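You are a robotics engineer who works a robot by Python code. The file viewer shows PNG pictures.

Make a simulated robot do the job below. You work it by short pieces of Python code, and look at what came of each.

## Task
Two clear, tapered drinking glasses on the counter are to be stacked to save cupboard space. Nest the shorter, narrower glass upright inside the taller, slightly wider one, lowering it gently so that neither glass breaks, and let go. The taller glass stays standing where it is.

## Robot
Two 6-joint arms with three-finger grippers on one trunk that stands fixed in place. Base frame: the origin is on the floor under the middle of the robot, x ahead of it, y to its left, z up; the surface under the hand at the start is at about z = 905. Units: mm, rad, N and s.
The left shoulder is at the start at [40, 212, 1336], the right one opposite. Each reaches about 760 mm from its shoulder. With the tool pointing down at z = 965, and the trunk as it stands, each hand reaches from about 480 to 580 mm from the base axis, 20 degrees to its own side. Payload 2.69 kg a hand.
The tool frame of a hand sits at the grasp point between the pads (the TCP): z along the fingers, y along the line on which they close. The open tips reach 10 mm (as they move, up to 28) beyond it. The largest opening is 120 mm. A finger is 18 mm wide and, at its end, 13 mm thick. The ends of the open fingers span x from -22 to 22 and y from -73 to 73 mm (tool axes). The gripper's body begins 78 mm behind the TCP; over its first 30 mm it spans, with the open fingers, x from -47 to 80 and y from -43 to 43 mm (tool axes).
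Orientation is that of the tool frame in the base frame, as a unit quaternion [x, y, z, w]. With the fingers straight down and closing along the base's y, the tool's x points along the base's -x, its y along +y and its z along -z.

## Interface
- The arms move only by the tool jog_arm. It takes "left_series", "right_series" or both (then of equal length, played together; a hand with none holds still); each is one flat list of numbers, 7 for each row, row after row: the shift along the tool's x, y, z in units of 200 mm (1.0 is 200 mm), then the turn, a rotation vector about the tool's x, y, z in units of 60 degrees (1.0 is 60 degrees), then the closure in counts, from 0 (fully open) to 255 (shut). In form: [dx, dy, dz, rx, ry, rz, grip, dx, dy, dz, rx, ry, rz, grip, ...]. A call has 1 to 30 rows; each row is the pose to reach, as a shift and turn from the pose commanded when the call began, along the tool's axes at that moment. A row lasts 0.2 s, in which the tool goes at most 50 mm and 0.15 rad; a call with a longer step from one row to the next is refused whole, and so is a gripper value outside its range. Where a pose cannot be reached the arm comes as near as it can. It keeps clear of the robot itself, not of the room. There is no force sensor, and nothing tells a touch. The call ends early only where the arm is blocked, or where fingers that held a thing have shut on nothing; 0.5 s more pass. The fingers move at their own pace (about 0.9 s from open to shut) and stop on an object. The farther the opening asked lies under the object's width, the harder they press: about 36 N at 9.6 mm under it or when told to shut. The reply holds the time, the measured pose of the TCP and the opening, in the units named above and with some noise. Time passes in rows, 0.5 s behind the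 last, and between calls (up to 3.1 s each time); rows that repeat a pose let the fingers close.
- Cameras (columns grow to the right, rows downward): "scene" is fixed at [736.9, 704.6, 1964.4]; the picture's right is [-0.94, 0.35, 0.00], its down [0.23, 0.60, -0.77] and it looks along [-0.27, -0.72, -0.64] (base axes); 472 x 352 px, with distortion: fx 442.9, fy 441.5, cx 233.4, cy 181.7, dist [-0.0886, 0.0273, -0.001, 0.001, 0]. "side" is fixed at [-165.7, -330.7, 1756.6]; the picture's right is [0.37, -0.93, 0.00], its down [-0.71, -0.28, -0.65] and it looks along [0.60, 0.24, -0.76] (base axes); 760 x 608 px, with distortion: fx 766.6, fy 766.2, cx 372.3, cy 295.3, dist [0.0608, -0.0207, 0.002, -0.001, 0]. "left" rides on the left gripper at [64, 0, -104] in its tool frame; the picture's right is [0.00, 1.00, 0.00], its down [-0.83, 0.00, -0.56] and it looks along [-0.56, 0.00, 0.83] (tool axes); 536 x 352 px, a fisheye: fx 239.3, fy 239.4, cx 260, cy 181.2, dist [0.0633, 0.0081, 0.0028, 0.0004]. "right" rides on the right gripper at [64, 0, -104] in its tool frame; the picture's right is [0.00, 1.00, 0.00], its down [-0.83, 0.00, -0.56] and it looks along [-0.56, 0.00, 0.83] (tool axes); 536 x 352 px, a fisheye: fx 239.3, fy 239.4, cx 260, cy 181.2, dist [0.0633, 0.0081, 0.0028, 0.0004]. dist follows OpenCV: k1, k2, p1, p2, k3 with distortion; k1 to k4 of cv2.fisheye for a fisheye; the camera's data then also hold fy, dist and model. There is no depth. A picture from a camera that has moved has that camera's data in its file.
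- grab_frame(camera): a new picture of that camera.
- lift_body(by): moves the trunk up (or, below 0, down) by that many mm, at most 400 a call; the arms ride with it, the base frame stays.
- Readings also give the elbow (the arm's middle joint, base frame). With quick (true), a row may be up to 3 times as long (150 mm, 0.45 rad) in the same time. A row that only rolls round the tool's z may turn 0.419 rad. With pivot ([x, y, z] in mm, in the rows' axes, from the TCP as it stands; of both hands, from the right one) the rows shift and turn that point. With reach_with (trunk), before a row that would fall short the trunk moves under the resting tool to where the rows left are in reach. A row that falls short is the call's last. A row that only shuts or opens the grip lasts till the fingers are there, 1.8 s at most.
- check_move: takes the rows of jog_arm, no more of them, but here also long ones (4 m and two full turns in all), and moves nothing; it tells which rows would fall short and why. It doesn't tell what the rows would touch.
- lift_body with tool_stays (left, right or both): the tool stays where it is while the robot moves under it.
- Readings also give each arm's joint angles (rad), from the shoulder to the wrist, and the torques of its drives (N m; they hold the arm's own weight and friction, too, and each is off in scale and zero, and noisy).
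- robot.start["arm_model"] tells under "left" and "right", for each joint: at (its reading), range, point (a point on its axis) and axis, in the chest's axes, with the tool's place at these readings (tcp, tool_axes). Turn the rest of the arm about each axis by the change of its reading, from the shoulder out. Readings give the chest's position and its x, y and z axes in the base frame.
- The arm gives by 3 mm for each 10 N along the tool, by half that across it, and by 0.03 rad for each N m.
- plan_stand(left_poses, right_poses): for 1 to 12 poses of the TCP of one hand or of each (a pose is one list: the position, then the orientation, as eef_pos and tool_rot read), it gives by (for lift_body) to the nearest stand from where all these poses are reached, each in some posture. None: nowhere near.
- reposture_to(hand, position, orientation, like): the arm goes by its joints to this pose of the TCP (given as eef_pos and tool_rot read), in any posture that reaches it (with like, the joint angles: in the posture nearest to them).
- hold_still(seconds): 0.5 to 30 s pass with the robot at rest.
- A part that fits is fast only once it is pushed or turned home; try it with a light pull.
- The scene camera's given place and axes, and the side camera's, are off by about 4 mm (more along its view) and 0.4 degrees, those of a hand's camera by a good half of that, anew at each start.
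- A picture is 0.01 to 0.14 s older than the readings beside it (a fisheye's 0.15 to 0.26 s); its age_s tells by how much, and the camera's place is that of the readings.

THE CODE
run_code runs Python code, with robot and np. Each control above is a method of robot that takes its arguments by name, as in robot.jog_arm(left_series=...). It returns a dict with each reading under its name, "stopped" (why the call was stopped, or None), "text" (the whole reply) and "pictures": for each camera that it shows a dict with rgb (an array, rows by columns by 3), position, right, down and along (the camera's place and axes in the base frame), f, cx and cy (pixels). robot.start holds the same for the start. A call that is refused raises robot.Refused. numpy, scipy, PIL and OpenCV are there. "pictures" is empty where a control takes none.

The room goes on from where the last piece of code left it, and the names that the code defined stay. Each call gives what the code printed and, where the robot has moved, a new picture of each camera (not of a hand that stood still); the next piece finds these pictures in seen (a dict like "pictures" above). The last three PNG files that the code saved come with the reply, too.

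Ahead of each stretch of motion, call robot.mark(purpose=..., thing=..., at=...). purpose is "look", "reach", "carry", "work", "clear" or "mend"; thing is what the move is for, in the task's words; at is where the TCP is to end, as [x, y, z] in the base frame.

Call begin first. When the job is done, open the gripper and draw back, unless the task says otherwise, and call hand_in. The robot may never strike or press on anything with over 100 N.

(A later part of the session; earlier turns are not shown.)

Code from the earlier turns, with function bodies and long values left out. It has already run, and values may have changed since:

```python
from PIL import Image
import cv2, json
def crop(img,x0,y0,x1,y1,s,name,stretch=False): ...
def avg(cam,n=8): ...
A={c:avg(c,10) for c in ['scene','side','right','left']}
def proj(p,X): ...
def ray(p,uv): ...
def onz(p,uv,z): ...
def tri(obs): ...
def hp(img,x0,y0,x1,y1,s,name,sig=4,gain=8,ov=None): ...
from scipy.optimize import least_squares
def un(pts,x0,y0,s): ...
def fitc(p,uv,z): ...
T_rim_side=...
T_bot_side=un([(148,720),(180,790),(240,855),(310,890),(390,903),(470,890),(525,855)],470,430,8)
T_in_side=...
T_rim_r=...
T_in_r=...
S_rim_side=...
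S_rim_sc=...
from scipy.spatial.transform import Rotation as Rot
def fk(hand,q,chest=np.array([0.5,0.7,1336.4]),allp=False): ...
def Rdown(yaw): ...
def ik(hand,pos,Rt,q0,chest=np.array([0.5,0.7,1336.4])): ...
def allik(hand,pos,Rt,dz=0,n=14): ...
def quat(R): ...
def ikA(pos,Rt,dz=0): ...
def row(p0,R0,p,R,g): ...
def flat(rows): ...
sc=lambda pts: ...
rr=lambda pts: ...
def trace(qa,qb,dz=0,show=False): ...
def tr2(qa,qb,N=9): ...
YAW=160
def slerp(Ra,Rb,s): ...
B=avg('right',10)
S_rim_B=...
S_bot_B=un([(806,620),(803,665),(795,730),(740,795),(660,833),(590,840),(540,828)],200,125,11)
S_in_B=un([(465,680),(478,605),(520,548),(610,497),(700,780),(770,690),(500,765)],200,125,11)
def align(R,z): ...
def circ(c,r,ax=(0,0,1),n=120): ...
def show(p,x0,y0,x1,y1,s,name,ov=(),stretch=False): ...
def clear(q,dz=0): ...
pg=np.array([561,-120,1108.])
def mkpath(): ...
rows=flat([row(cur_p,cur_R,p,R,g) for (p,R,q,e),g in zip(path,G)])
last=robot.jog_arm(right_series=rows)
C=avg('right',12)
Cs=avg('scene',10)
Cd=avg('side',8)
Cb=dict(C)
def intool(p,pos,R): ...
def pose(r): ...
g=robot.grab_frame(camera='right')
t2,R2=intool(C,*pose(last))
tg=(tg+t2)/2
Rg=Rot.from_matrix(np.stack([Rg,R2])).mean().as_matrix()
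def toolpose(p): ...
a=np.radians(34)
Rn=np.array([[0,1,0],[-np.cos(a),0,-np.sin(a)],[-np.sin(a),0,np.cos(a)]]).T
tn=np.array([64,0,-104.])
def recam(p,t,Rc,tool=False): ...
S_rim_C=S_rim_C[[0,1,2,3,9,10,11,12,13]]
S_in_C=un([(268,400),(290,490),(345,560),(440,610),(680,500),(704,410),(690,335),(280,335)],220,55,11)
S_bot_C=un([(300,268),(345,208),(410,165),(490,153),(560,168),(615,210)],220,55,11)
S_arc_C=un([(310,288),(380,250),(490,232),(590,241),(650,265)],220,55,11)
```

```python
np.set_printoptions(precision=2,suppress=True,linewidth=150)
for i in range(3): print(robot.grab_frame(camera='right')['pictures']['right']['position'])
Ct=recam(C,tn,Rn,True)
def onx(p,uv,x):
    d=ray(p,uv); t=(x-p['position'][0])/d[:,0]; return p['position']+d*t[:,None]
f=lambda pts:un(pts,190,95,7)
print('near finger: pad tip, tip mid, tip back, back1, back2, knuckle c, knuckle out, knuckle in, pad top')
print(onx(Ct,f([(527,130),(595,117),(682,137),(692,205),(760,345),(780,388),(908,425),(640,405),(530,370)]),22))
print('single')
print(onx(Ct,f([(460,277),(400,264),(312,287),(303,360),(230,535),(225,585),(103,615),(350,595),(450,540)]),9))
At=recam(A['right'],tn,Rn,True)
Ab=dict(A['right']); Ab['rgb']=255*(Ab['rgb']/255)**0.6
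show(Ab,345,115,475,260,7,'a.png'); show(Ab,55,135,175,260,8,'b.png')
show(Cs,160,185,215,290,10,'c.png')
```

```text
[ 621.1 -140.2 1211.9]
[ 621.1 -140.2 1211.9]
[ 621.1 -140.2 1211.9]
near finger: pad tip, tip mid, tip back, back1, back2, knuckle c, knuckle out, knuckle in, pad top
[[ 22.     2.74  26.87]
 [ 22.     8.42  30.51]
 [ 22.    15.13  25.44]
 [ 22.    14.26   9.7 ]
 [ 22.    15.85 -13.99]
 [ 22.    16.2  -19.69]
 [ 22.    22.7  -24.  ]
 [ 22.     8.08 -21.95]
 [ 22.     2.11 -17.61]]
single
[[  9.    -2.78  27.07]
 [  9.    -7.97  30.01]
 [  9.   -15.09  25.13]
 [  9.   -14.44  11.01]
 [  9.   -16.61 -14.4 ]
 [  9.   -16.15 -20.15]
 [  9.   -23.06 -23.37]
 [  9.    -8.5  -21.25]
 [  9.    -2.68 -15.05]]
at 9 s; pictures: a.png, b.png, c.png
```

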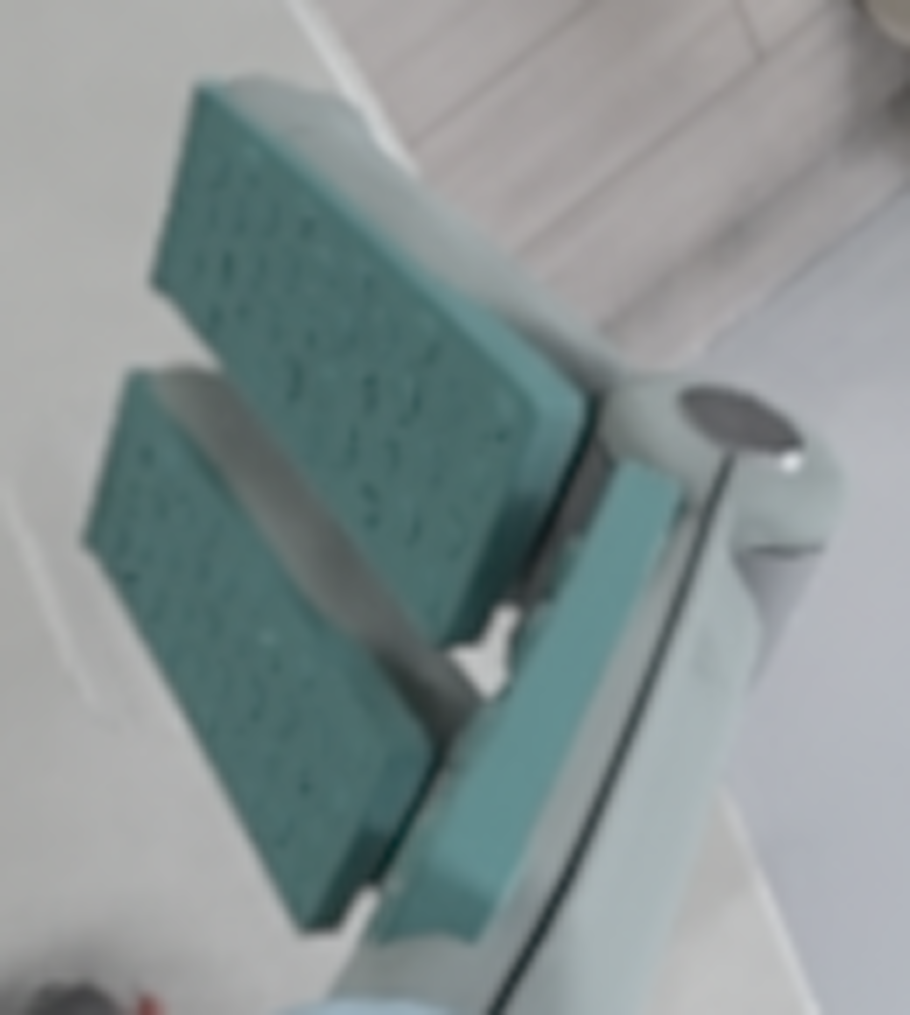

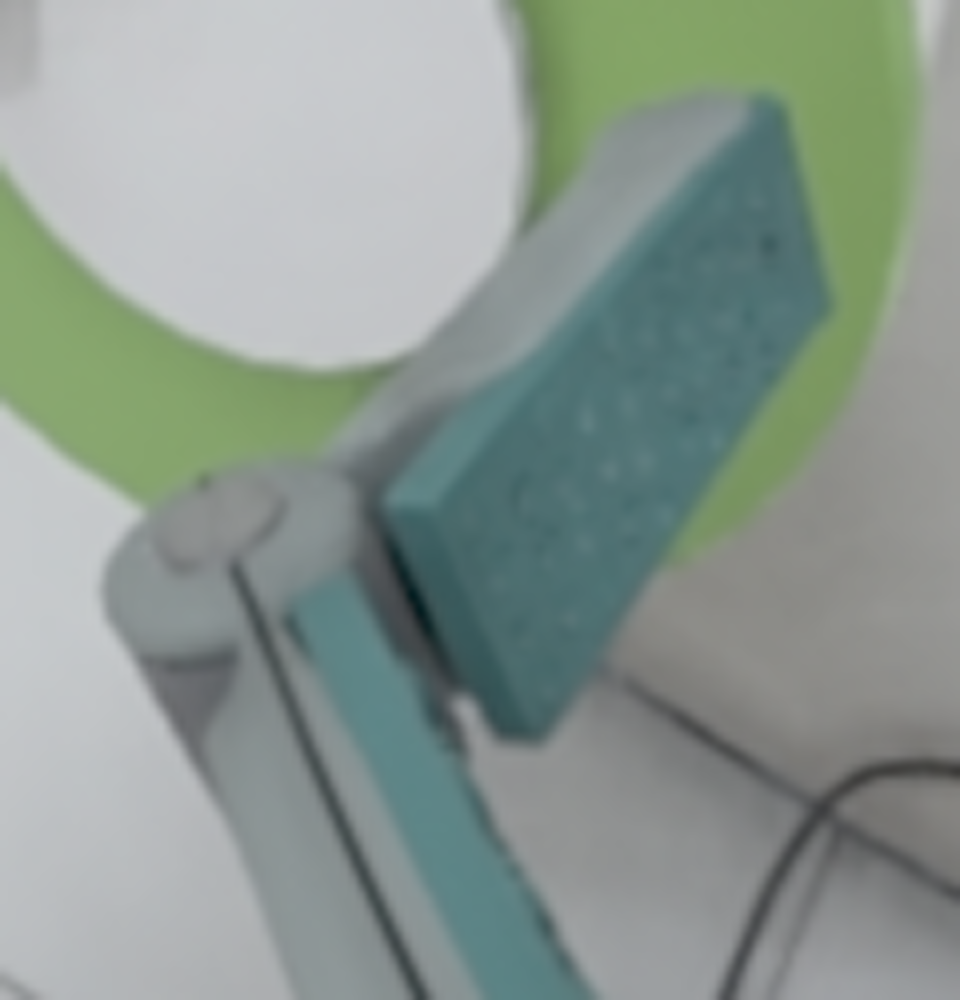

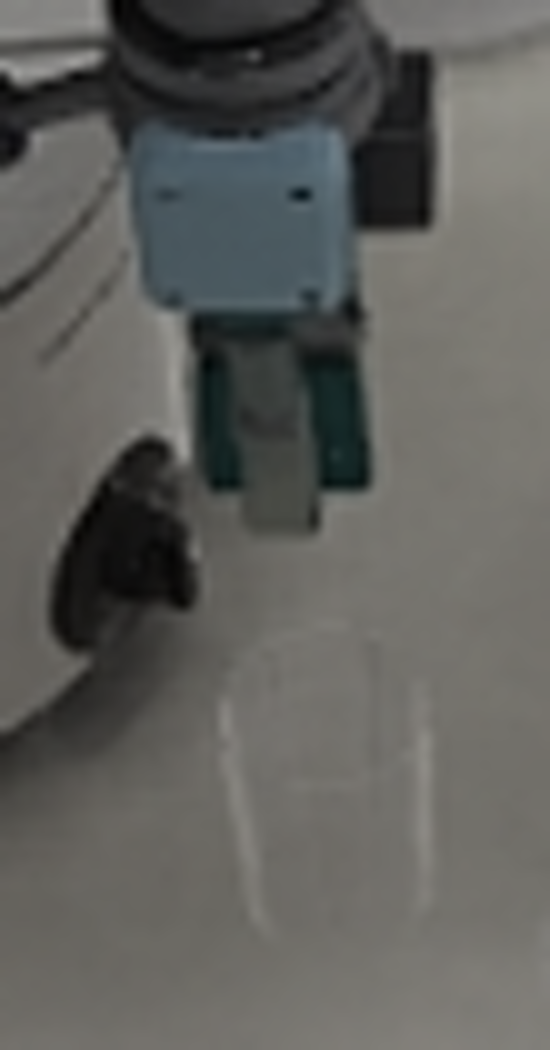

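```python
robot.mark(purpose='reach',thing='shorter glass',at=[561,-120,1042])
last=robot.lift_body(by=-66); print(last['text'],last['stopped'])
D=avg('right',12)
print(D['position'],toolpose(D)[0])
hp(D['rgb'],200,65,330,195,8,'a.png',gain=6)
```

```text
clock: 10.4
left_eef_pos: [551.7, 212.9, 982.4]
left_tool_rot: [-0.001, 1.0, 0.0, 0.0]
left_width: 119.9
left_joint angles: [1.112, 0.0, 0.0, 0.742, 0.0, -1.854, 0.0]
left_joint torques: [14.39, 1.16, -0.75, 6.4, 0.21, -0.01, -0.06]
left_elbow: [314.8, 211.9, 1160.9]
right_eef_pos: [561.2, -119.6, 1042.2]
right_tool_rot: [0.985, -0.172, 0.0, 0.0]
right_width: 5.0
right_joint angles: [1.326, -0.18, 0.0, 0.513, -0.045, -1.841, -2.63]
right_joint torques: [17.33, -0.78, 0.28, 6.73, -0.11, 0.08, 0.0]
right_elbow: [327.8, -160.6, 1226.3]
trunk travel left (down, up): [-396.0, 102.0]
chest position: [-0.1, 0.9, 1267.9]
chest axes: [[1.0, 0.0, -0.0002], [0.0, 1.0, -0.0001], [0.0002, 0.0001, 1.0]] None
[ 620.9 -140.5 1145.8] [ 561.33 -118.61 1041.77]
at 10 s; pictures: scene, right, left, side, a.png
```

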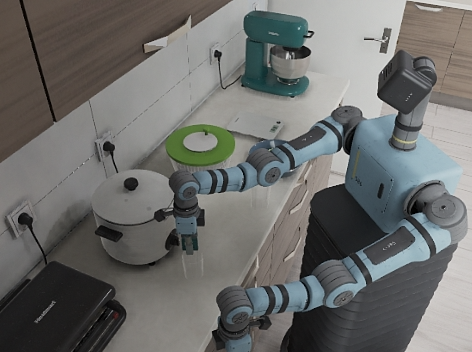

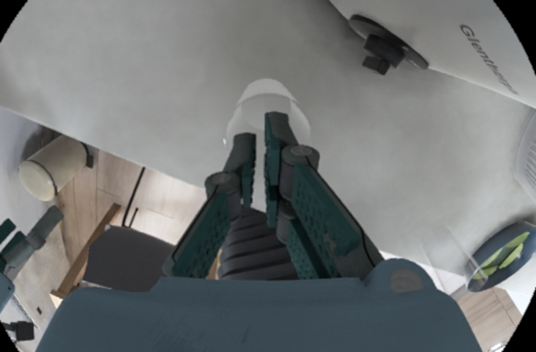

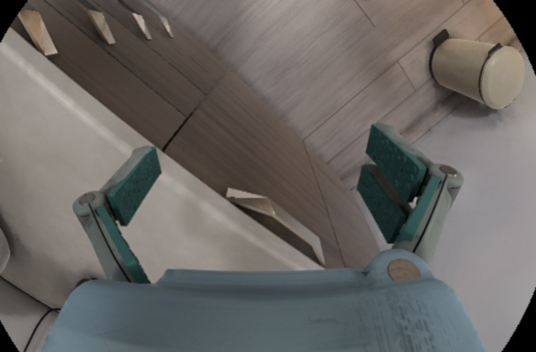

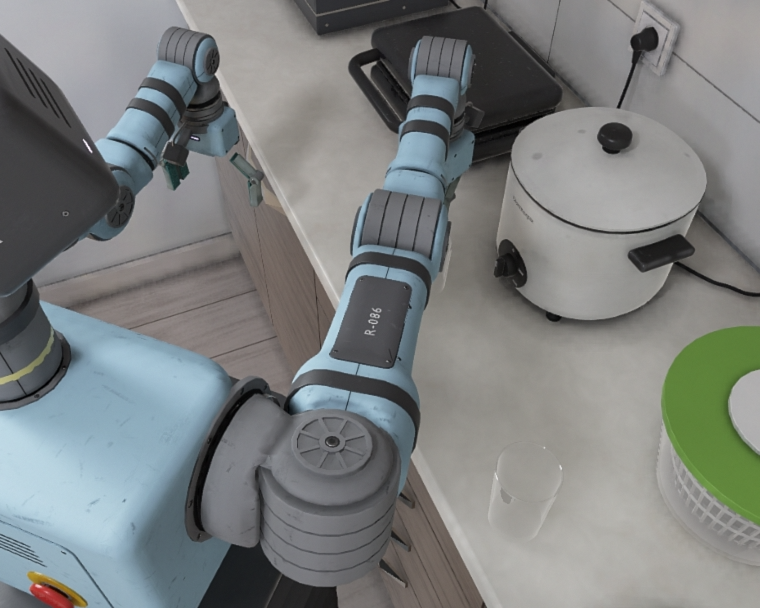

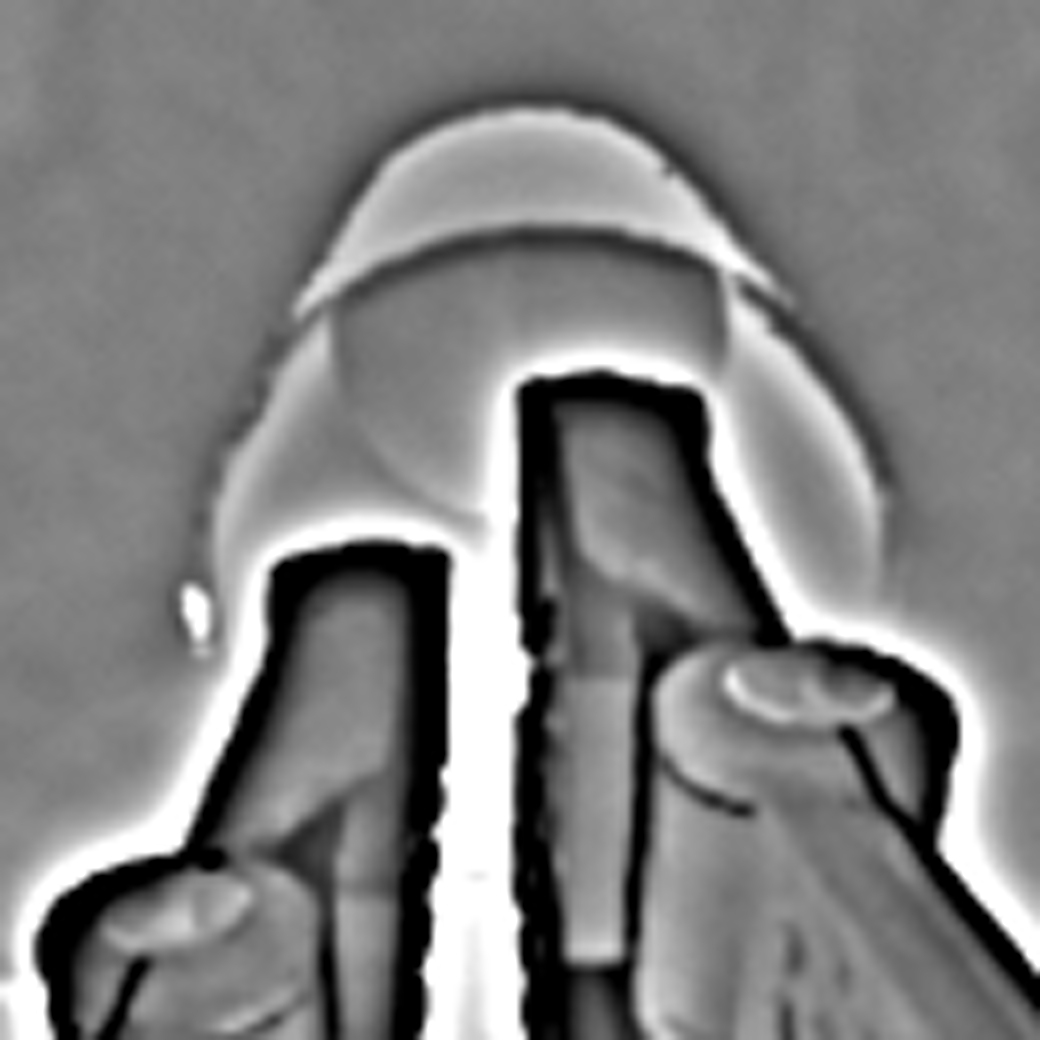

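```python
def mk(p,pos):
    _,R=toolpose(p); o=dict(p); o['position']=np.array(pos,float)+R@tn; M=R@Rn; o['right'],o['down'],o['along']=M.T; o['tool']=(np.array(pos,float),R); return o
An=mk(A['right'],[343.4,-333.1,1206.3]); Bn=mk(B,[456.9,-235.1,1134.3]); Cn=mk(C,[561.1,-120,1108]); Dn=mk(D,[561.1,-119.7,1042.1])
for v in (Cn,Dn): print(Rot.from_matrix(v['tool'][1]@Rdown(YAW).T).as_rotvec()*1000)
d=lambda pts:un(pts,200,65,8); c=lambda pts:un(pts,220,55,11)
D_out=d([(300,315),(380,262),(460,233),(550,226),(640,237),(720,265),(790,305)]); D_inn=d([(215,540),(235,450),(275,385),(325,320),(740,295),(800,355),(860,440),(882,520),(878,590)]); D_mid=d([(195,610),(203,650)])
C_inn=c([(152,570),(178,475),(240,385),(760,370),(843,590),(838,700),(700,320)]); C_mid=c([(150,680),(823,480)])
def res(p,uv,x,y,z,r):
    Q=onz(p,uv,z); return np.hypot(Q[:,0]-x,Q[:,1]-y)-r
for useB in (0,1):
    def F(v):
        x,y,z,ro,ri=v
        return np.r_[res(Dn,D_out,x,y,z,ro),res(Dn,D_inn,x,y,z,ri),res(Dn,D_mid,x,y,z,(ri+ro)/2),res(Cn,S_arc_C,x,y,z,ro),res(Cn,C_inn,x,y,z,ri),res(Cn,C_mid,x,y,z,(ri+ro)/2),useB*0.5*res(Bn,S_rim_B,x,y,z,(ri+ro)/2)]
    r=least_squares(F,[556,-122,995,31,29]); print(r.x,r.fun.std())
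D_bot=d([(395,152),(460,116),(535,106),(600,117),(655,152)]); D_in=d([(332,335),(345,400),(385,465),(440,507),(485,522),(728,320),(722,370)])
for z in (900,905,910,915,920): print(z,'bot',fitc(Dn,D_bot,z),fitc(Cn,S_bot_C[1:],z),fitc(Bn,S_bot_B,z),'in',fitc(Dn,D_in,z),fitc(Cn,S_in_C,z),fitc(Bn,S_in_B,z))
x,y,z,ro,ri=r.x
def F(v): return np.r_[res(Dn,D_bot,x,y,v[0],v[1]),res(Cn,S_bot_C[1:],x,y,v[0],v[1]),res(Bn,S_bot_B,x,y,v[0],v[1])]
r2=least_squares(F,[905,26]); print(r2.x,r2.fun)
ov=lambda p:[(proj(p,circ([x,y,z],ro)),(255,0,0)),(proj(p,circ([x,y,z],ri)),(255,255,0)),(proj(p,circ([x,y,r2.x[0]],r2.x[1])),(0,255,0))]
hp(D['rgb'],200,65,330,195,8,'a.png',gain=6,ov=ov(Dn)); hp(B['rgb'],200,125,290,215,11,'b.png',ov=ov(Bn)); hp(C['rgb'],220,55,310,145,11,'c.png',gain=5,ov=ov(Cn))
```

```text
[-1.7   5.94  0.36]
[-1.43 -1.23  0.75]
[ 554.56 -123.31  988.25   32.65   30.35] 0.3596948539589418
[ 557.4  -124.11  996.64   31.41   29.11] 0.48101944387954565
900 bot (array([ 556.6, -124. ,   25.8]), np.float64(0.11)) (array([ 560.5, -124.8,   21.6]), np.float64(0.1)) (array([ 563.9, -116.8,   27.5]), np.float64(0.63)) in (array([ 550.9, -122.7,   25.9]), np.float64(0.17)) (array([ 552. , -122.7,   25.6]), np.float64(0.18)) (array([ 569.8, -113. ,   27.7]), np.float64(0.63))
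905 bot (array([ 557.9, -124.3,   25.3]), np.float64(0.11)) (array([ 561.5, -125.1,   21.3]), np.float64(0.09)) (array([ 561.5, -119.3,   27.1]), np.float64(0.62)) in (array([ 552.3, -123.1,   25.4]), np.float64(0.17)) (array([ 553.1, -123. ,   25.2]), np.float64(0.18)) (array([ 567.3, -115.6,   27.3]), np.float64(0.62))
910 bot (array([ 559.2, -124.7,   24.7]), np.float64(0.11)) (array([ 562.5, -125.4,   20.9]), np.float64(0.09)) (array([ 559. , -121.9,   26.7]), np.float64(0.61)) in (array([ 553.8, -123.4,   24.9]), np.float64(0.16)) (array([ 554.3, -123.3,   24.8]), np.float64(0.18)) (array([ 564.7, -118.1,   26.9]), np.float64(0.61))
915 bot (array([ 560.5, -125. ,   24.2]), np.float64(0.11)) (array([ 563.4, -125.7,   20.6]), np.float64(0.09)) (array([ 556.6, -124.4,   26.3]), np.float64(0.6)) in (array([ 555.2, -123.8,   24.3]), np.float64(0.16)) (array([ 555.4, -123.6,   24.4]), np.float64(0.17)) (array([ 562.2, -120.7,   26.5]), np.float64(0.6))
920 bot (array([ 561.8, -125.4,   23.7]), np.float64(0.11)) (array([ 564.4, -125.9,   20.2]), np.float64(0.09)) (array([ 554.1, -126.9,   25.9]), np.float64(0.59)) in (array([ 556.6, -124.2,   23.8]), np.float64(0.16)) (array([ 556.5, -123.9,   24. ]), np.float64(0.17)) (array([ 559.6, -123.3,   26.1]), np.float64(0.59))
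[913.94  26.43] [ 0.38  0.74  0.74  0.83  0.08 -0.87  0.04  0.05 -0.28 -1.68 -0.41 -1.06  0.81  0.29 -0.51 -0.05  0.9 ]
at 10 s; pictures: a.png, b.png, c.png
```

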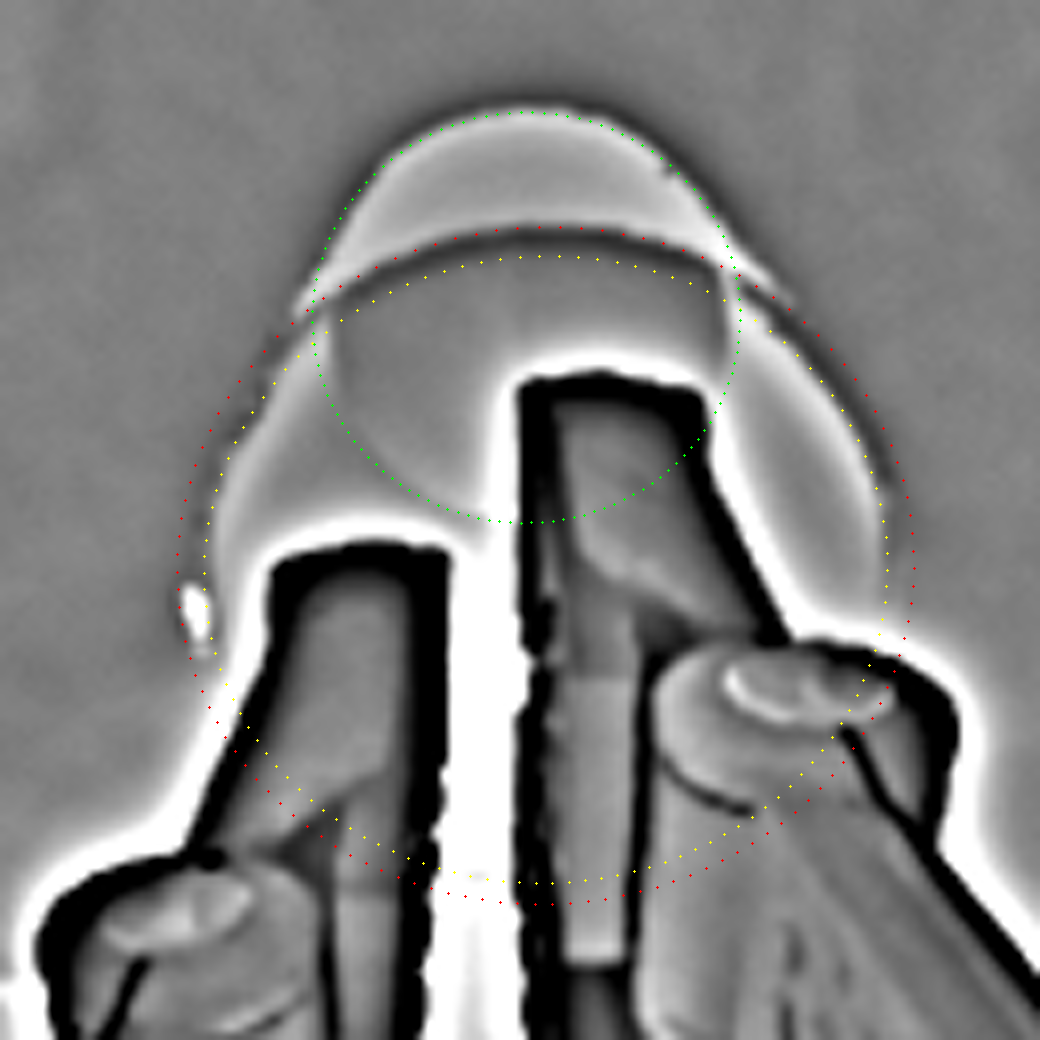

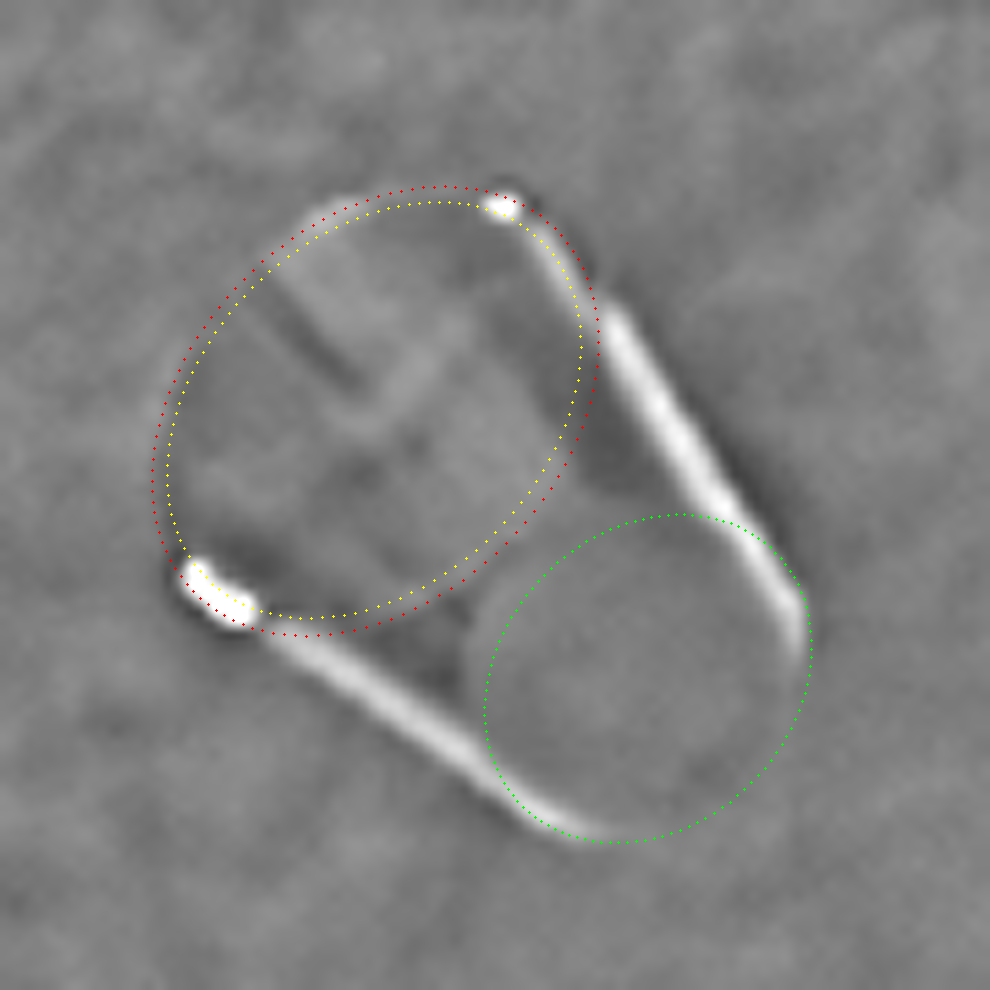

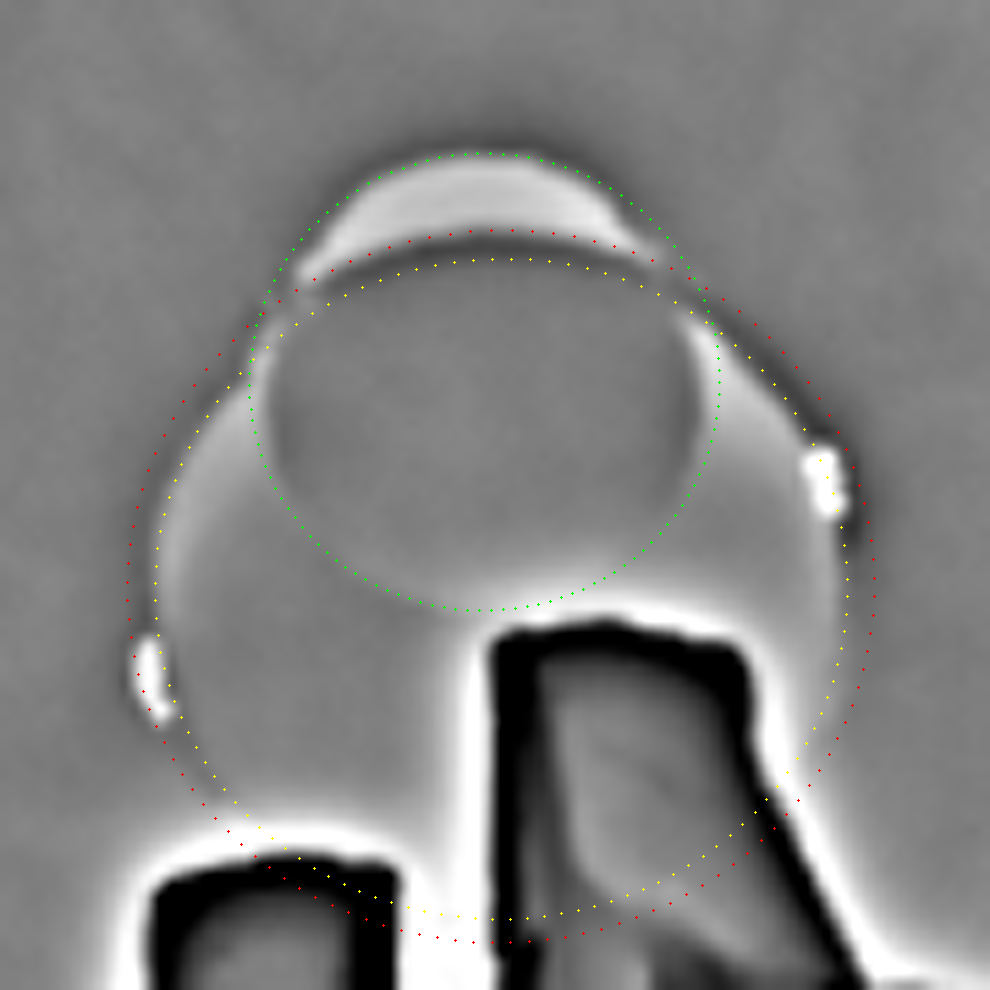

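```python
# rectify the views onto planes and match the texture, to find the counter height
def ortho(p,z,x0,x1,y0,y1,res=1.0):
    xs=np.arange(x0,x1,res); ys=np.arange(y0,y1,res); X,Y=np.meshgrid(xs,ys)
    uv=proj(p,np.c_[X.ravel(),Y.ravel(),np.full(X.size,z)]).astype(np.float32)
    return cv2.remap(p['rgb'].astype(np.float32),uv[:,0].reshape(X.shape),uv[:,1].reshape(X.shape),cv2.INTER_CUBIC)
def bp(im,s1=1.5,s2=10):
    g=np.log(np.maximum(im.mean(2),5)); return cv2.GaussianBlur(g,(0,0),s1)-cv2.GaussianBlur(g,(0,0),s2)
V=dict(A=An,B=Bn,C=Cn,D=Dn,side=Cd,scene=A['scene'])
ims=[np.clip(128+3000*bp(ortho(p,905,300,640,-420,0)),0,255).astype(np.uint8) for p in V.values()]
Image.fromarray(np.vstack([np.hstack(ims[:3]),np.hstack(ims[3:])])).save('a.png')
```

```text
at 10 s; pictures: a.png
```

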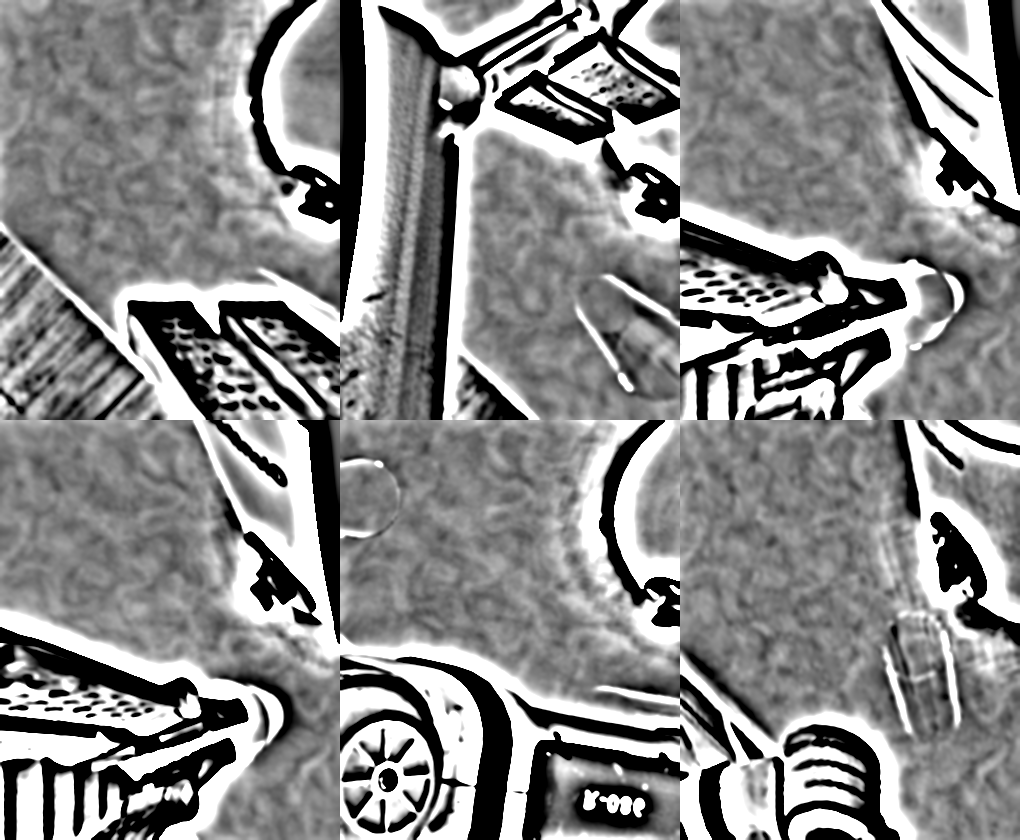

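```python
X0,X1,Y0,Y1=150,800,-520,200
def prep(p):
    im=ortho(p,905,X0,X1,Y0,Y1); b=bp(im,1.5,7); bad=(np.abs(b)>0.03)|(im.mean(2)<70)|(np.ptp(im,axis=2)>25)
    return b.astype(np.float32),cv2.dilate(bad.astype(np.uint8),np.ones((5,5),np.uint8))>0
def matches(V,pairs,H=22,S=14,step=22,thr=.72):
    O={k:prep(p) for k,p in V.items()}; M=[]
    for a,b in pairs:
        n=0
        for j in range(H+S,Y1-Y0-H-S,step):
            for i in range(H+S,X1-X0-H-S,step):
                if (X0+i)-(Y0+j)<545: continue
                if O[a][1][j-H:j+H+1,i-H:i+H+1].any() or O[b][1][j-H-3:j+H+4,i-H-3:i+H+4].any(): continue
                cc=cv2.matchTemplate(O[b][0][j-H-S:j+H+S+1,i-H-S:i+H+S+1],O[a][0][j-H:j+H+1,i-H:i+H+1],cv2.TM_CCOEFF_NORMED)
                v,u=np.unravel_index(cc.argmax(),cc.shape)
                if cc.max()<thr or min(u,v)==0 or max(u,v)==2*S: continue
                du=(cc[v,u-1]-cc[v,u+1])/(2*(cc[v,u-1]-2*cc[v,u]+cc[v,u+1])); dv=(cc[v-1,u]-cc[v+1,u])/(2*(cc[v-1,u]-2*cc[v,u]+cc[v+1,u]))
                M.append((a,b,proj(V[a],[X0+i,Y0+j,905])[0],proj(V[b],[X0+i+u+du-S,Y0+j+v+dv-S,905])[0],(u+du-S,v+dv-S))); n+=1
        if n: print(a,b,n,np.median([m[4] for m in M[-n:]],0))
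    return M
import itertools
M=matches(V,list(itertools.combinations(V,2)))
fing=[(f([(527,130)])[0],[22,2.6,27.]),(f([(460,277)])[0],[9,-2.6,27.])]
def cams(v,V):
    t=tn+v[1:4]; Rc=Rot.from_rotvec(v[4:7]/1000).as_matrix()@Rn; out={}
    for i,(k,p) in enumerate(V.items()):
        e=v[7+6*i:13+6*i]; dR=Rot.from_rotvec(e[3:]/1000).as_matrix(); o=dict(p)
        if 'tool' in p:
            pos,R=p['tool']; R=dR@R; o['position']=pos+e[:3]+R@t; Mx=R@Rc; o['tool']=(pos+e[:3],R)
        else:
            o['position']=p['position']+e[:3]; Mx=dR@np.stack([p['right'],p['down'],p['along']],1)
        o['right'],o['down'],o['along']=Mx.T; out[k]=o
    return out,t,Rc
def BA(V,M):
    grp={}
    for a,b,ua,ub,_ in M: grp.setdefault((a,b),[]).append(np.r_[ua,ub])
    grp={k:np.array(x) for k,x in grp.items()}
    sig=np.r_[20,[2]*3,[5]*3,np.concatenate([[.5]*3+[1.5]*3 if 'tool' in p else [4]*3+[6]*3 for p in V.values()])]
    def F(v):
        W,t,Rc=cams(v,V); z=905+v[0]; r=[v/sig]
        for (a,b),U in grp.items(): r.append(((onz(W[a],U[:,:2],z)-onz(W[b],U[:,2:],z))[:,:2]).ravel()/1.0)
        Ct=recam(C,t,Rc,True)
        for uv,X in fing: r.append((proj(Ct,X)[0]-uv)/[.5,1.5])
        return np.concatenate(r)
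    r=least_squares(F,np.zeros(len(sig)),loss='soft_l1')
    print('z',905+r.x[0],'handeye',r.x[1:7],'rms',r.fun[len(sig):].std(),'sd',np.sqrt(np.diag(np.linalg.inv(r.jac.T@r.jac)))[:7]); print(r.x[7:].reshape(-1,6))
    return cams(r.x,V)+(905+r.x[0],)
W,th,Rh,zc=BA(V,M)
```

```text
A B 18 [4.98 6.85]
A C 88 [0.2  2.07]
A D 74 [0.98 0.18]
A side 81 [ 7.75 -3.53]
A scene 94 [-3.17  3.05]
B C 9 [-2.78 -4.85]
B D 7 [-10.11 -11.26]
B side 10 [ 4.29 -9.09]
B scene 7 [-7.49 -4.78]
C D 123 [ 0.75 -1.76]
C side 83 [ 7.23 -5.76]
C scene 104 [-3.71  1.07]
D side 69 [ 6.77 -3.91]
D scene 91 [-4.13  2.5 ]
side scene 64 [-10.78   6.34]
z 905.2614578238083 handeye [-0.69  0.18 -1.17  2.81 -1.11 -7.08] rms 0.4456632980627391 sd [1.03 0.68 0.36 0.91 1.56 1.54 3.08]
[[  0.13   0.25   0.69   0.78   0.1   -2.55]
 [ -0.04   0.4   -0.99 -23.35   1.4   23.18]
 [ -0.34  -0.59   0.67  -1.41  -5.74   1.48]
 [  0.24  -0.16  -0.42   1.72  -0.15  -1.83]
 [ -1.38  -0.07  -5.9    1.94   0.1    4.11]
 [  0.07  -0.14   0.97   0.45   1.67   6.73]]
at 10 s; pictures: none, as the robot has not moved
```

```python
def F(v):
    x,y,z,ro,ri,rb,zi,rib=v; rm=(ri+ro)/2
    return np.r_[res(W['D'],D_out,x,y,z,ro),res(W['D'],D_inn,x,y,z,ri),res(W['D'],D_mid,x,y,z,rm),res(W['C'],S_arc_C,x,y,z,ro),res(W['C'],C_inn,x,y,z,ri),res(W['C'],C_mid,x,y,z,rm),.4*res(W['B'],S_rim_B,x,y,z,rm),.7*res(W['side'],S_rim_side,x,y,z,rm),.4*res(W['scene'],S_rim_sc,x,y,z,rm),
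      res(W['D'],D_bot,x,y,zc,rb),.4*res(W['B'],S_bot_B,x,y,zc,rb),res(W['D'],D_in,x,y,zi,rib),res(W['C'],S_in_C,x,y,zi,rib),.4*res(W['B'],S_in_B,x,y,zi,rib)]
r=least_squares(F,[556,-122,995,31,29,27,912,25]); SG=r.x; print('short',SG,r.fun.std())
for k,u in (('B',S_rim_B),('side',S_rim_side),('scene',S_rim_sc)): print(k,fitc(W[k],u,SG[2]))
def F(v):
    x,y,z,rm,rb,zi,rib=v
    return np.r_[res(W['side'],T_rim_side,x,y,z,rm),res(W['A'],T_rim_r,x,y,z,rm),res(W['side'],T_bot_side,x,y,zc,rb),res(W['side'],T_in_side,x,y,zi,rib),res(W['A'],T_in_r,x,y,zi,rib)]
r=least_squares(F,[250,-337,1013,35,32,911,29]); TG=r.x; print('tall',TG,r.fun.std())
ovT=lambda p:[(proj(p,circ(TG[:3],TG[3])),(255,0,0)),(proj(p,circ([*TG[:2],zc],TG[4])),(0,255,0)),(proj(p,circ([*TG[:2],TG[5]],TG[6])),(255,255,0))]
hp(C['rgb'],390,185,480,285,10,'c.png',gain=6,ov=ovT(W['C']))
hp(Cd['rgb'],470,430,580,555,8,'a.png',ov=ovT(W['side']))
```

```text
short [ 554.72 -123.67  990.19   32.     29.97   27.41  914.06   24.74] 0.43552667114556537
B (array([ 554.3, -124.1,   30.8]), np.float64(0.67))
side (array([ 554.8, -123.2,   30.7]), np.float64(0.38))
scene (array([ 554.5, -123.4,   29.9]), np.float64(0.8))
tall [ 251.6  -337.38 1014.41   34.88   30.92  913.38   28.93] 0.501654069036336
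at 10 s; pictures: c.png, a.png
```

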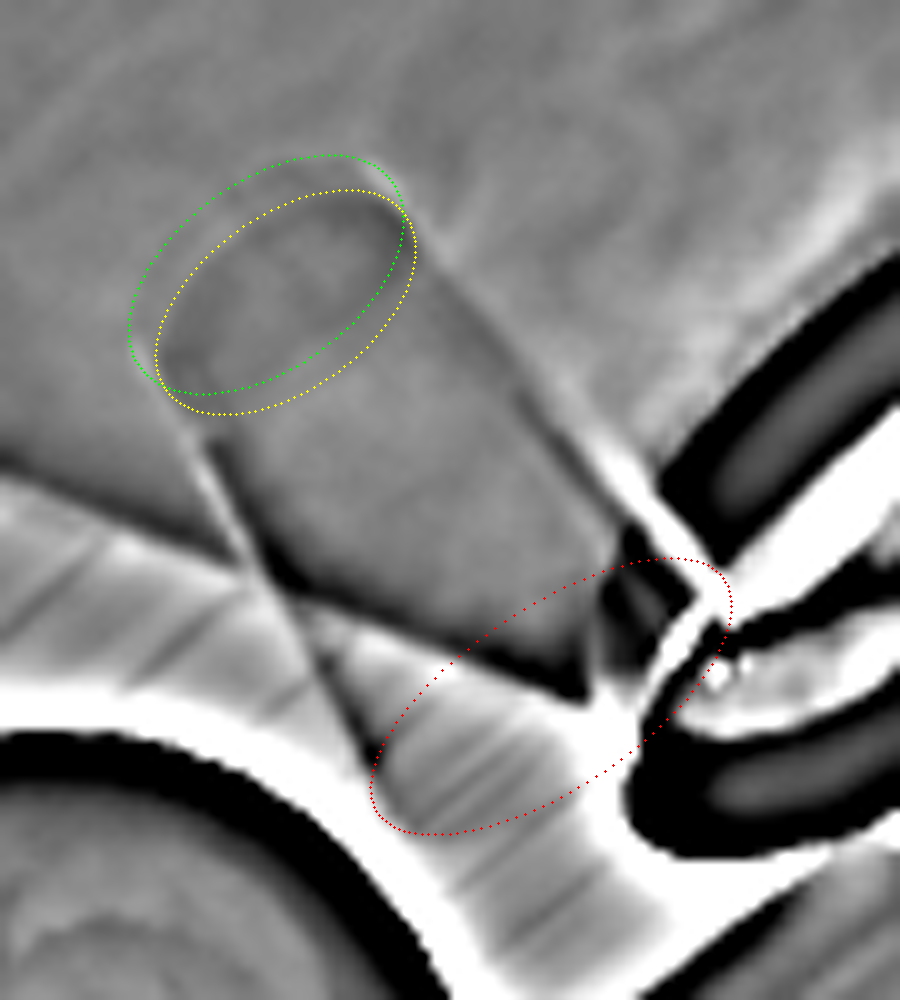

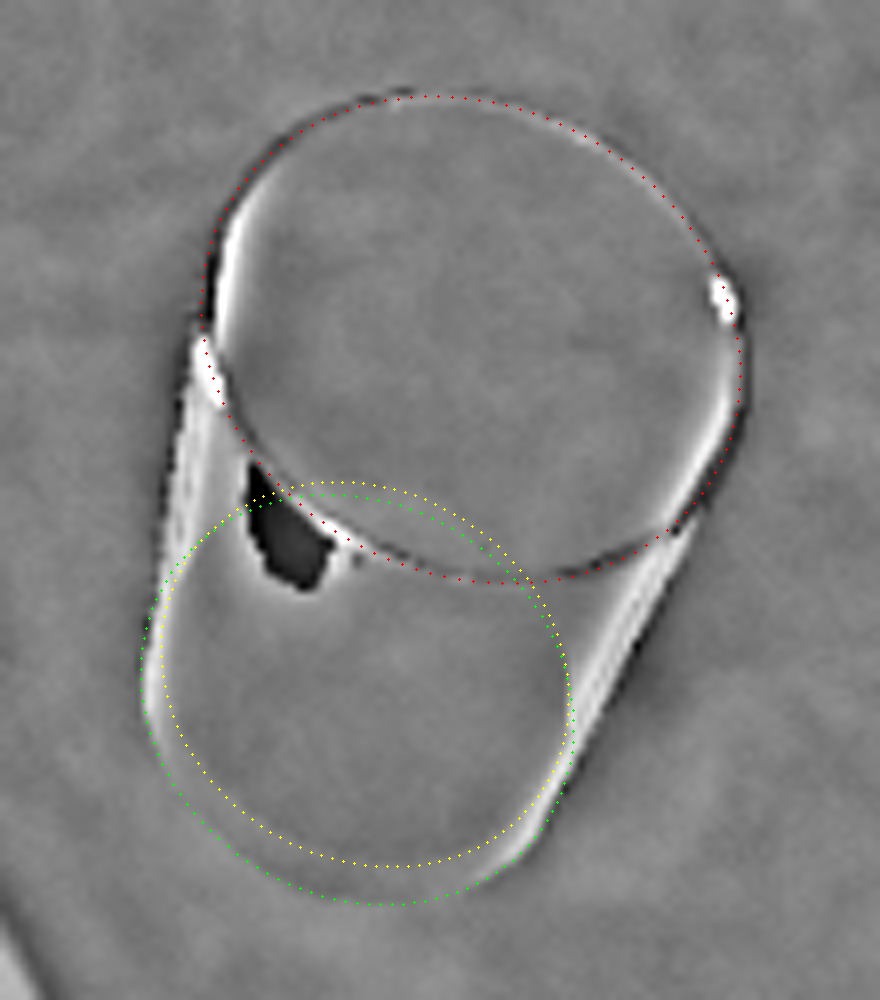

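```python
cur_p=np.array([561,-120,1042.]); cur_R=Rdown(YAW)
cnt=lambda w:255*(1-w/120)
def go(wps,check=False):
    global cur_p,cur_R,last
    rows=flat([row(cur_p,cur_R,p,R,g) for p,R,g in wps])
    t=robot.check_move(right_series=rows)['text']
    if check or 'every row' not in t: print(t); return
    last=robot.jog_arm(right_series=rows); cur_p=np.array(wps[-1][0],float); cur_R=wps[-1][1]
    print('\n'.join(l for l in last['text'].split('\n') if not l.startswith('left')),'\nstopped:',last['stopped'])
R0=Rdown(YAW); gx,gy,gz=556.0,-119.9,995.
robot.mark(purpose='reach',thing='shorter glass',at=[gx,gy,gz])
go([([558.5,gy,1037],R0,245),([gx,gy,1027],R0,245),([gx,gy,1016],R0,245),([gx,gy,1006],R0,245),([gx,gy,999],R0,245),([gx,gy,gz],R0,cnt(12)),([gx,gy,gz],R0,cnt(18)),([gx,gy,gz],R0,cnt(22)),([gx,gy,gz],R0,cnt(26))])
```

```text
clock: 12.4
right_eef_pos: [557.0, -120.7, 995.9]
right_tool_rot: [0.985, -0.173, -0.001, 0.001]
right_width: 25.6
right_joint angles: [1.222, -0.182, 0.0, 0.543, -0.063, -1.773, -2.635]
right_joint torques: [15.18, -1.7, 0.65, 5.7, -0.02, -0.22, -0.02]
right_elbow: [322.0, -156.1, 1196.8]
right joints allow a turn about the tool's z of: [5.585, -0.349]
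trunk travel left (down, up): [-396.0, 102.0]
chest position: [-0.1, 0.7, 1268.0]
chest axes: [[1.0, 0.0, -0.0001], [0.0, 1.0, 0.0001], [0.0001, -0.0001, 1.0]] 
stopped: None
at 12 s; pictures: scene, right, side
```

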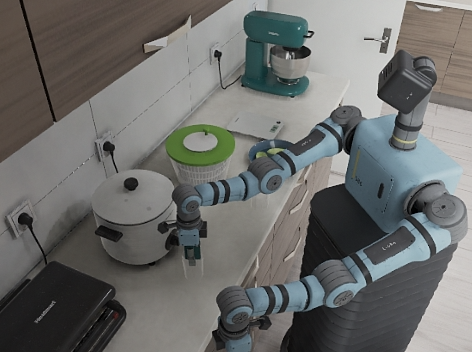

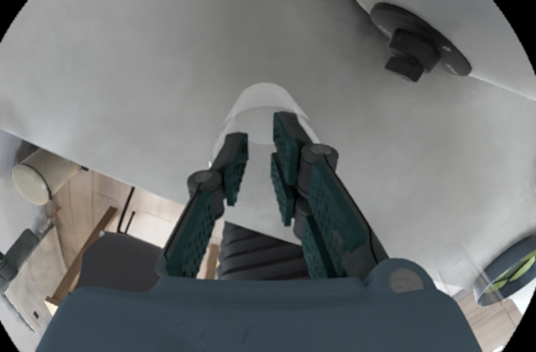

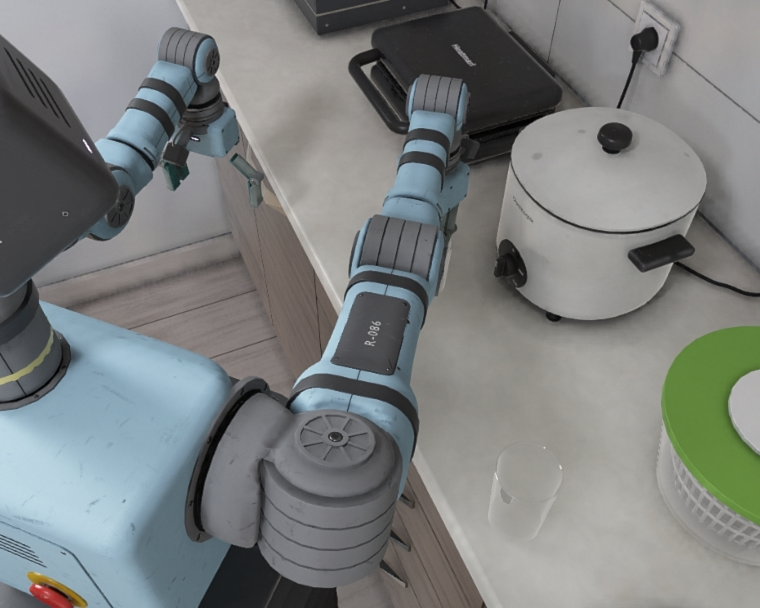

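```python
E=avg('right',12); print(E['age_s'])
Et=recam(E,th,Rh,True); Eb=dict(Et); Eb['rgb']=255*(E['rgb']/255)**0.6
show(Eb,180,70,350,230,6,'a.png',[(circ([0,4,5],32),(255,0,0)),(circ([0,4,25],28.6),(255,255,0)),(circ([0,4,90],27.2),(0,255,0))])
hp(E['rgb'],180,70,350,230,6,'b.png',gain=6)
```

```text
0.231
at 12 s; pictures: a.png, b.png
```

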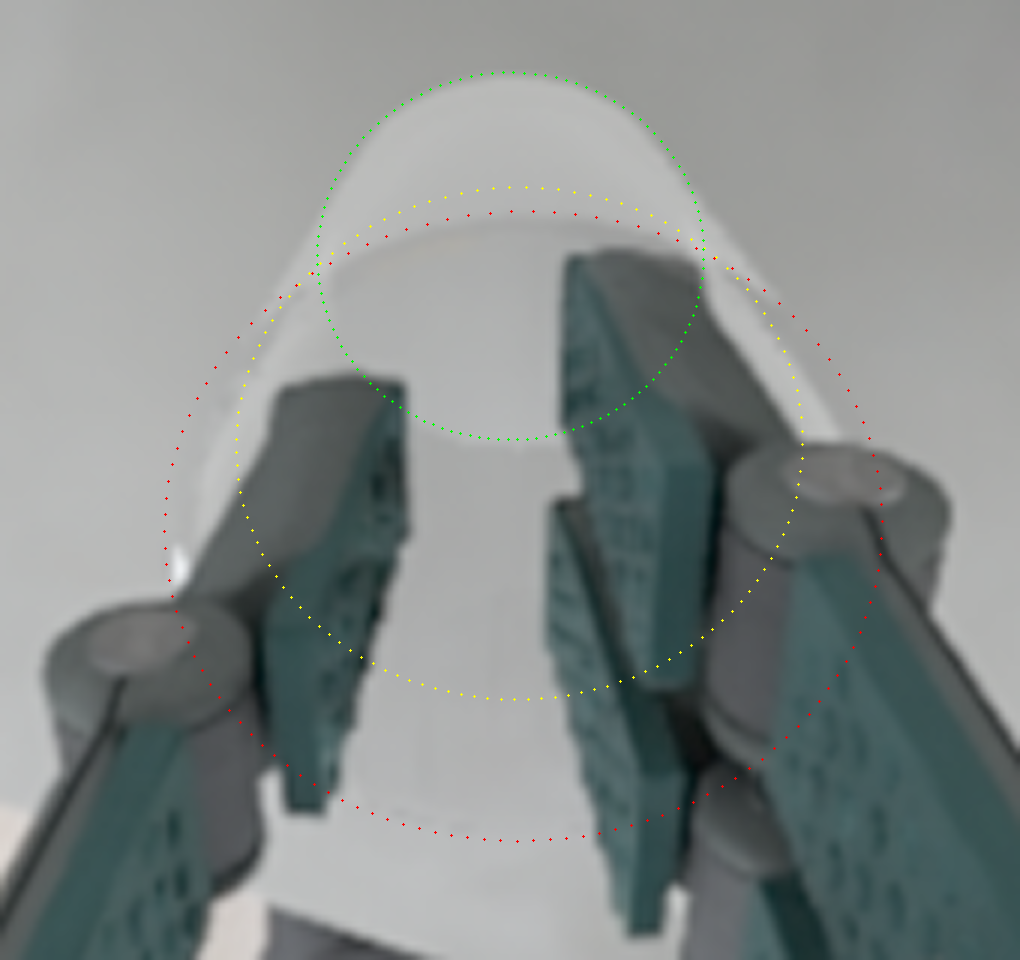

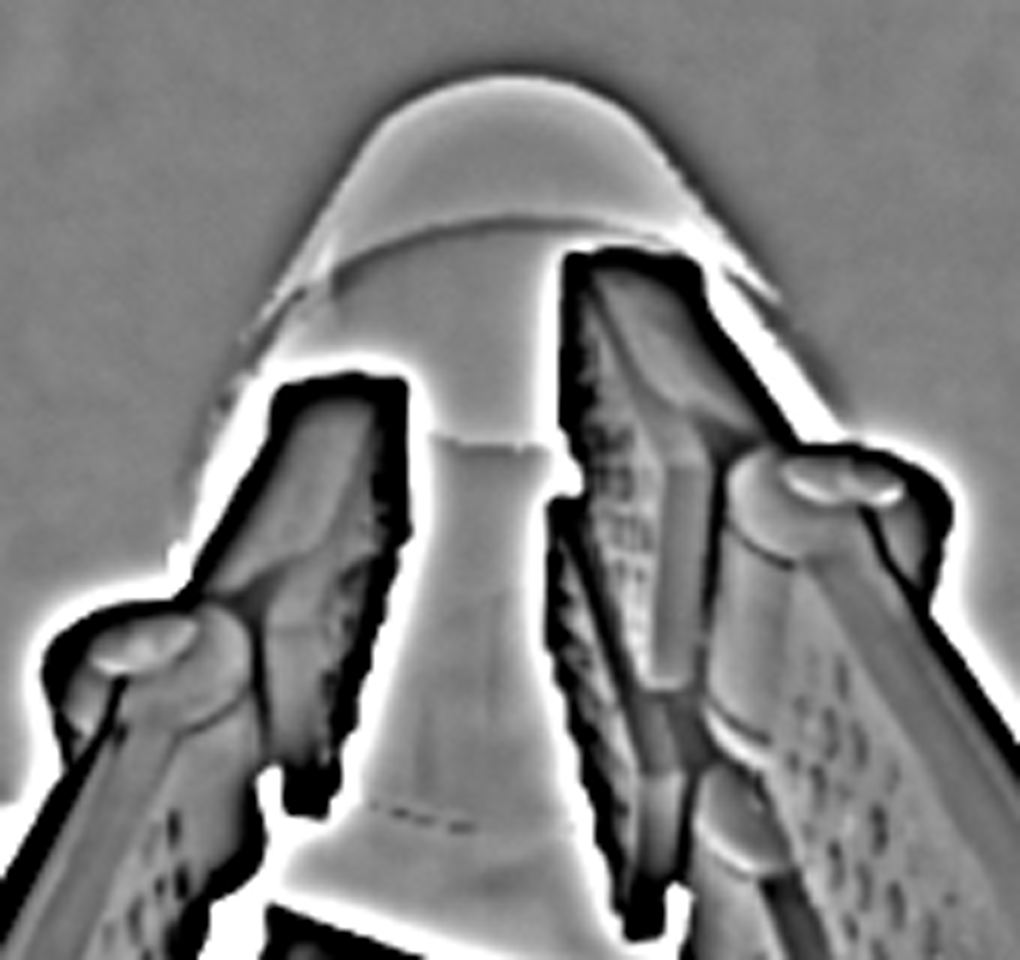

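```python
e=lambda pts:un(pts,180,70,6)
Ct2=recam(C,th,Rh,True)
print('before near',onx(Ct2,f([(527,130),(682,137),(780,388),(908,425),(640,405),(565,372),(628,372)]),22))
print('now near',onx(Et,e([(566,260),(698,265),(845,482),(950,515),(727,495),(665,465),(712,468)]),22))
print('before single',onx(Ct2,f([(460,277),(312,287),(225,585),(103,615),(350,595)]),9))
print('now single',onx(Et,e([(406,383),(277,390),(145,645),(45,675),(252,650)]),9))
print('far finger top corner',onx(Ct2,f([(545,930),(595,930)]),-22),onx(Et,e([(627,935),(662,935)]),-22))
print('single top corner',onx(Ct2,f([(422,790),(375,790)]),-9),onx(Et,e([(326,813),(288,813)]),-9))
```

```text
before near [[ 22.     2.8   23.13]
 [ 22.    14.99  22.03]
 [ 22.    16.18 -22.2 ]
 [ 22.    22.62 -26.32]
 [ 22.     8.19 -24.55]
 [ 22.     4.26 -20.61]
 [ 22.     7.81 -20.51]]
now near [[ 22.     7.85  23.76]
 [ 22.    20.1   23.18]
 [ 22.    24.06 -21.74]
 [ 22.    30.09 -26.05]
 [ 22.    15.83 -23.99]
 [ 22.    12.29 -19.78]
 [ 22.    15.39 -20.1 ]]
before single [[  9.    -2.53  23.81]
 [  9.   -14.62  21.66]
 [  9.   -15.56 -22.79]
 [  9.   -22.33 -26.03]
 [  9.    -8.03 -23.76]]
now single [[  9.    -7.25  24.85]
 [  9.   -19.68  23.19]
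 [  9.   -23.35 -22.06]
 [  9.   -29.68 -25.89]
 [  9.   -15.64 -22.62]]
far finger top corner [[-22.     4.25 -20.13]
 [-22.     7.83 -20.12]] [[-22.    12.71 -18.69]
 [-22.    15.68 -18.71]]
single top corner [[ -9.    -4.27 -20.07]
 [ -9.    -7.4  -20.12]] [[ -9.   -11.86 -18.5 ]
 [ -9.   -14.87 -18.56]]
at 12 s; pictures: none, as the robot has not moved
```

```python
last=robot.hold_still(seconds=0.5); print(last['right_width'],last['right_eef_pos'],last['right_tool_rot'])
E=avg('right',12)
Et=recam(E,th,Rh,True); Eb=dict(Et); Eb['rgb']=255*(E['rgb']/255)**0.6
show(Eb,180,70,350,230,6,'a.png',[(circ([0,4,5],32),(255,0,0)),(circ([0,4,25],28.6),(255,255,0)),(circ([0,4,90],27.2),(0,255,0))])
hp(E['rgb'],180,70,350,230,6,'b.png',gain=6)
At=recam(A['right'],th,Rh,True)
print(onx(At,un([(197,88),(532,400),(742,420)],345,115,7),22))
```

```text
25.6 [557.1, -120.8, 995.9] [0.985, -0.174, -0.002, 0.0]
[[ 22.    59.4    7.43]
 [ 22.    61.31 -36.82]
 [ 22.    75.82 -38.38]]
at 13 s; pictures: scene, side, a.png, b.png
```

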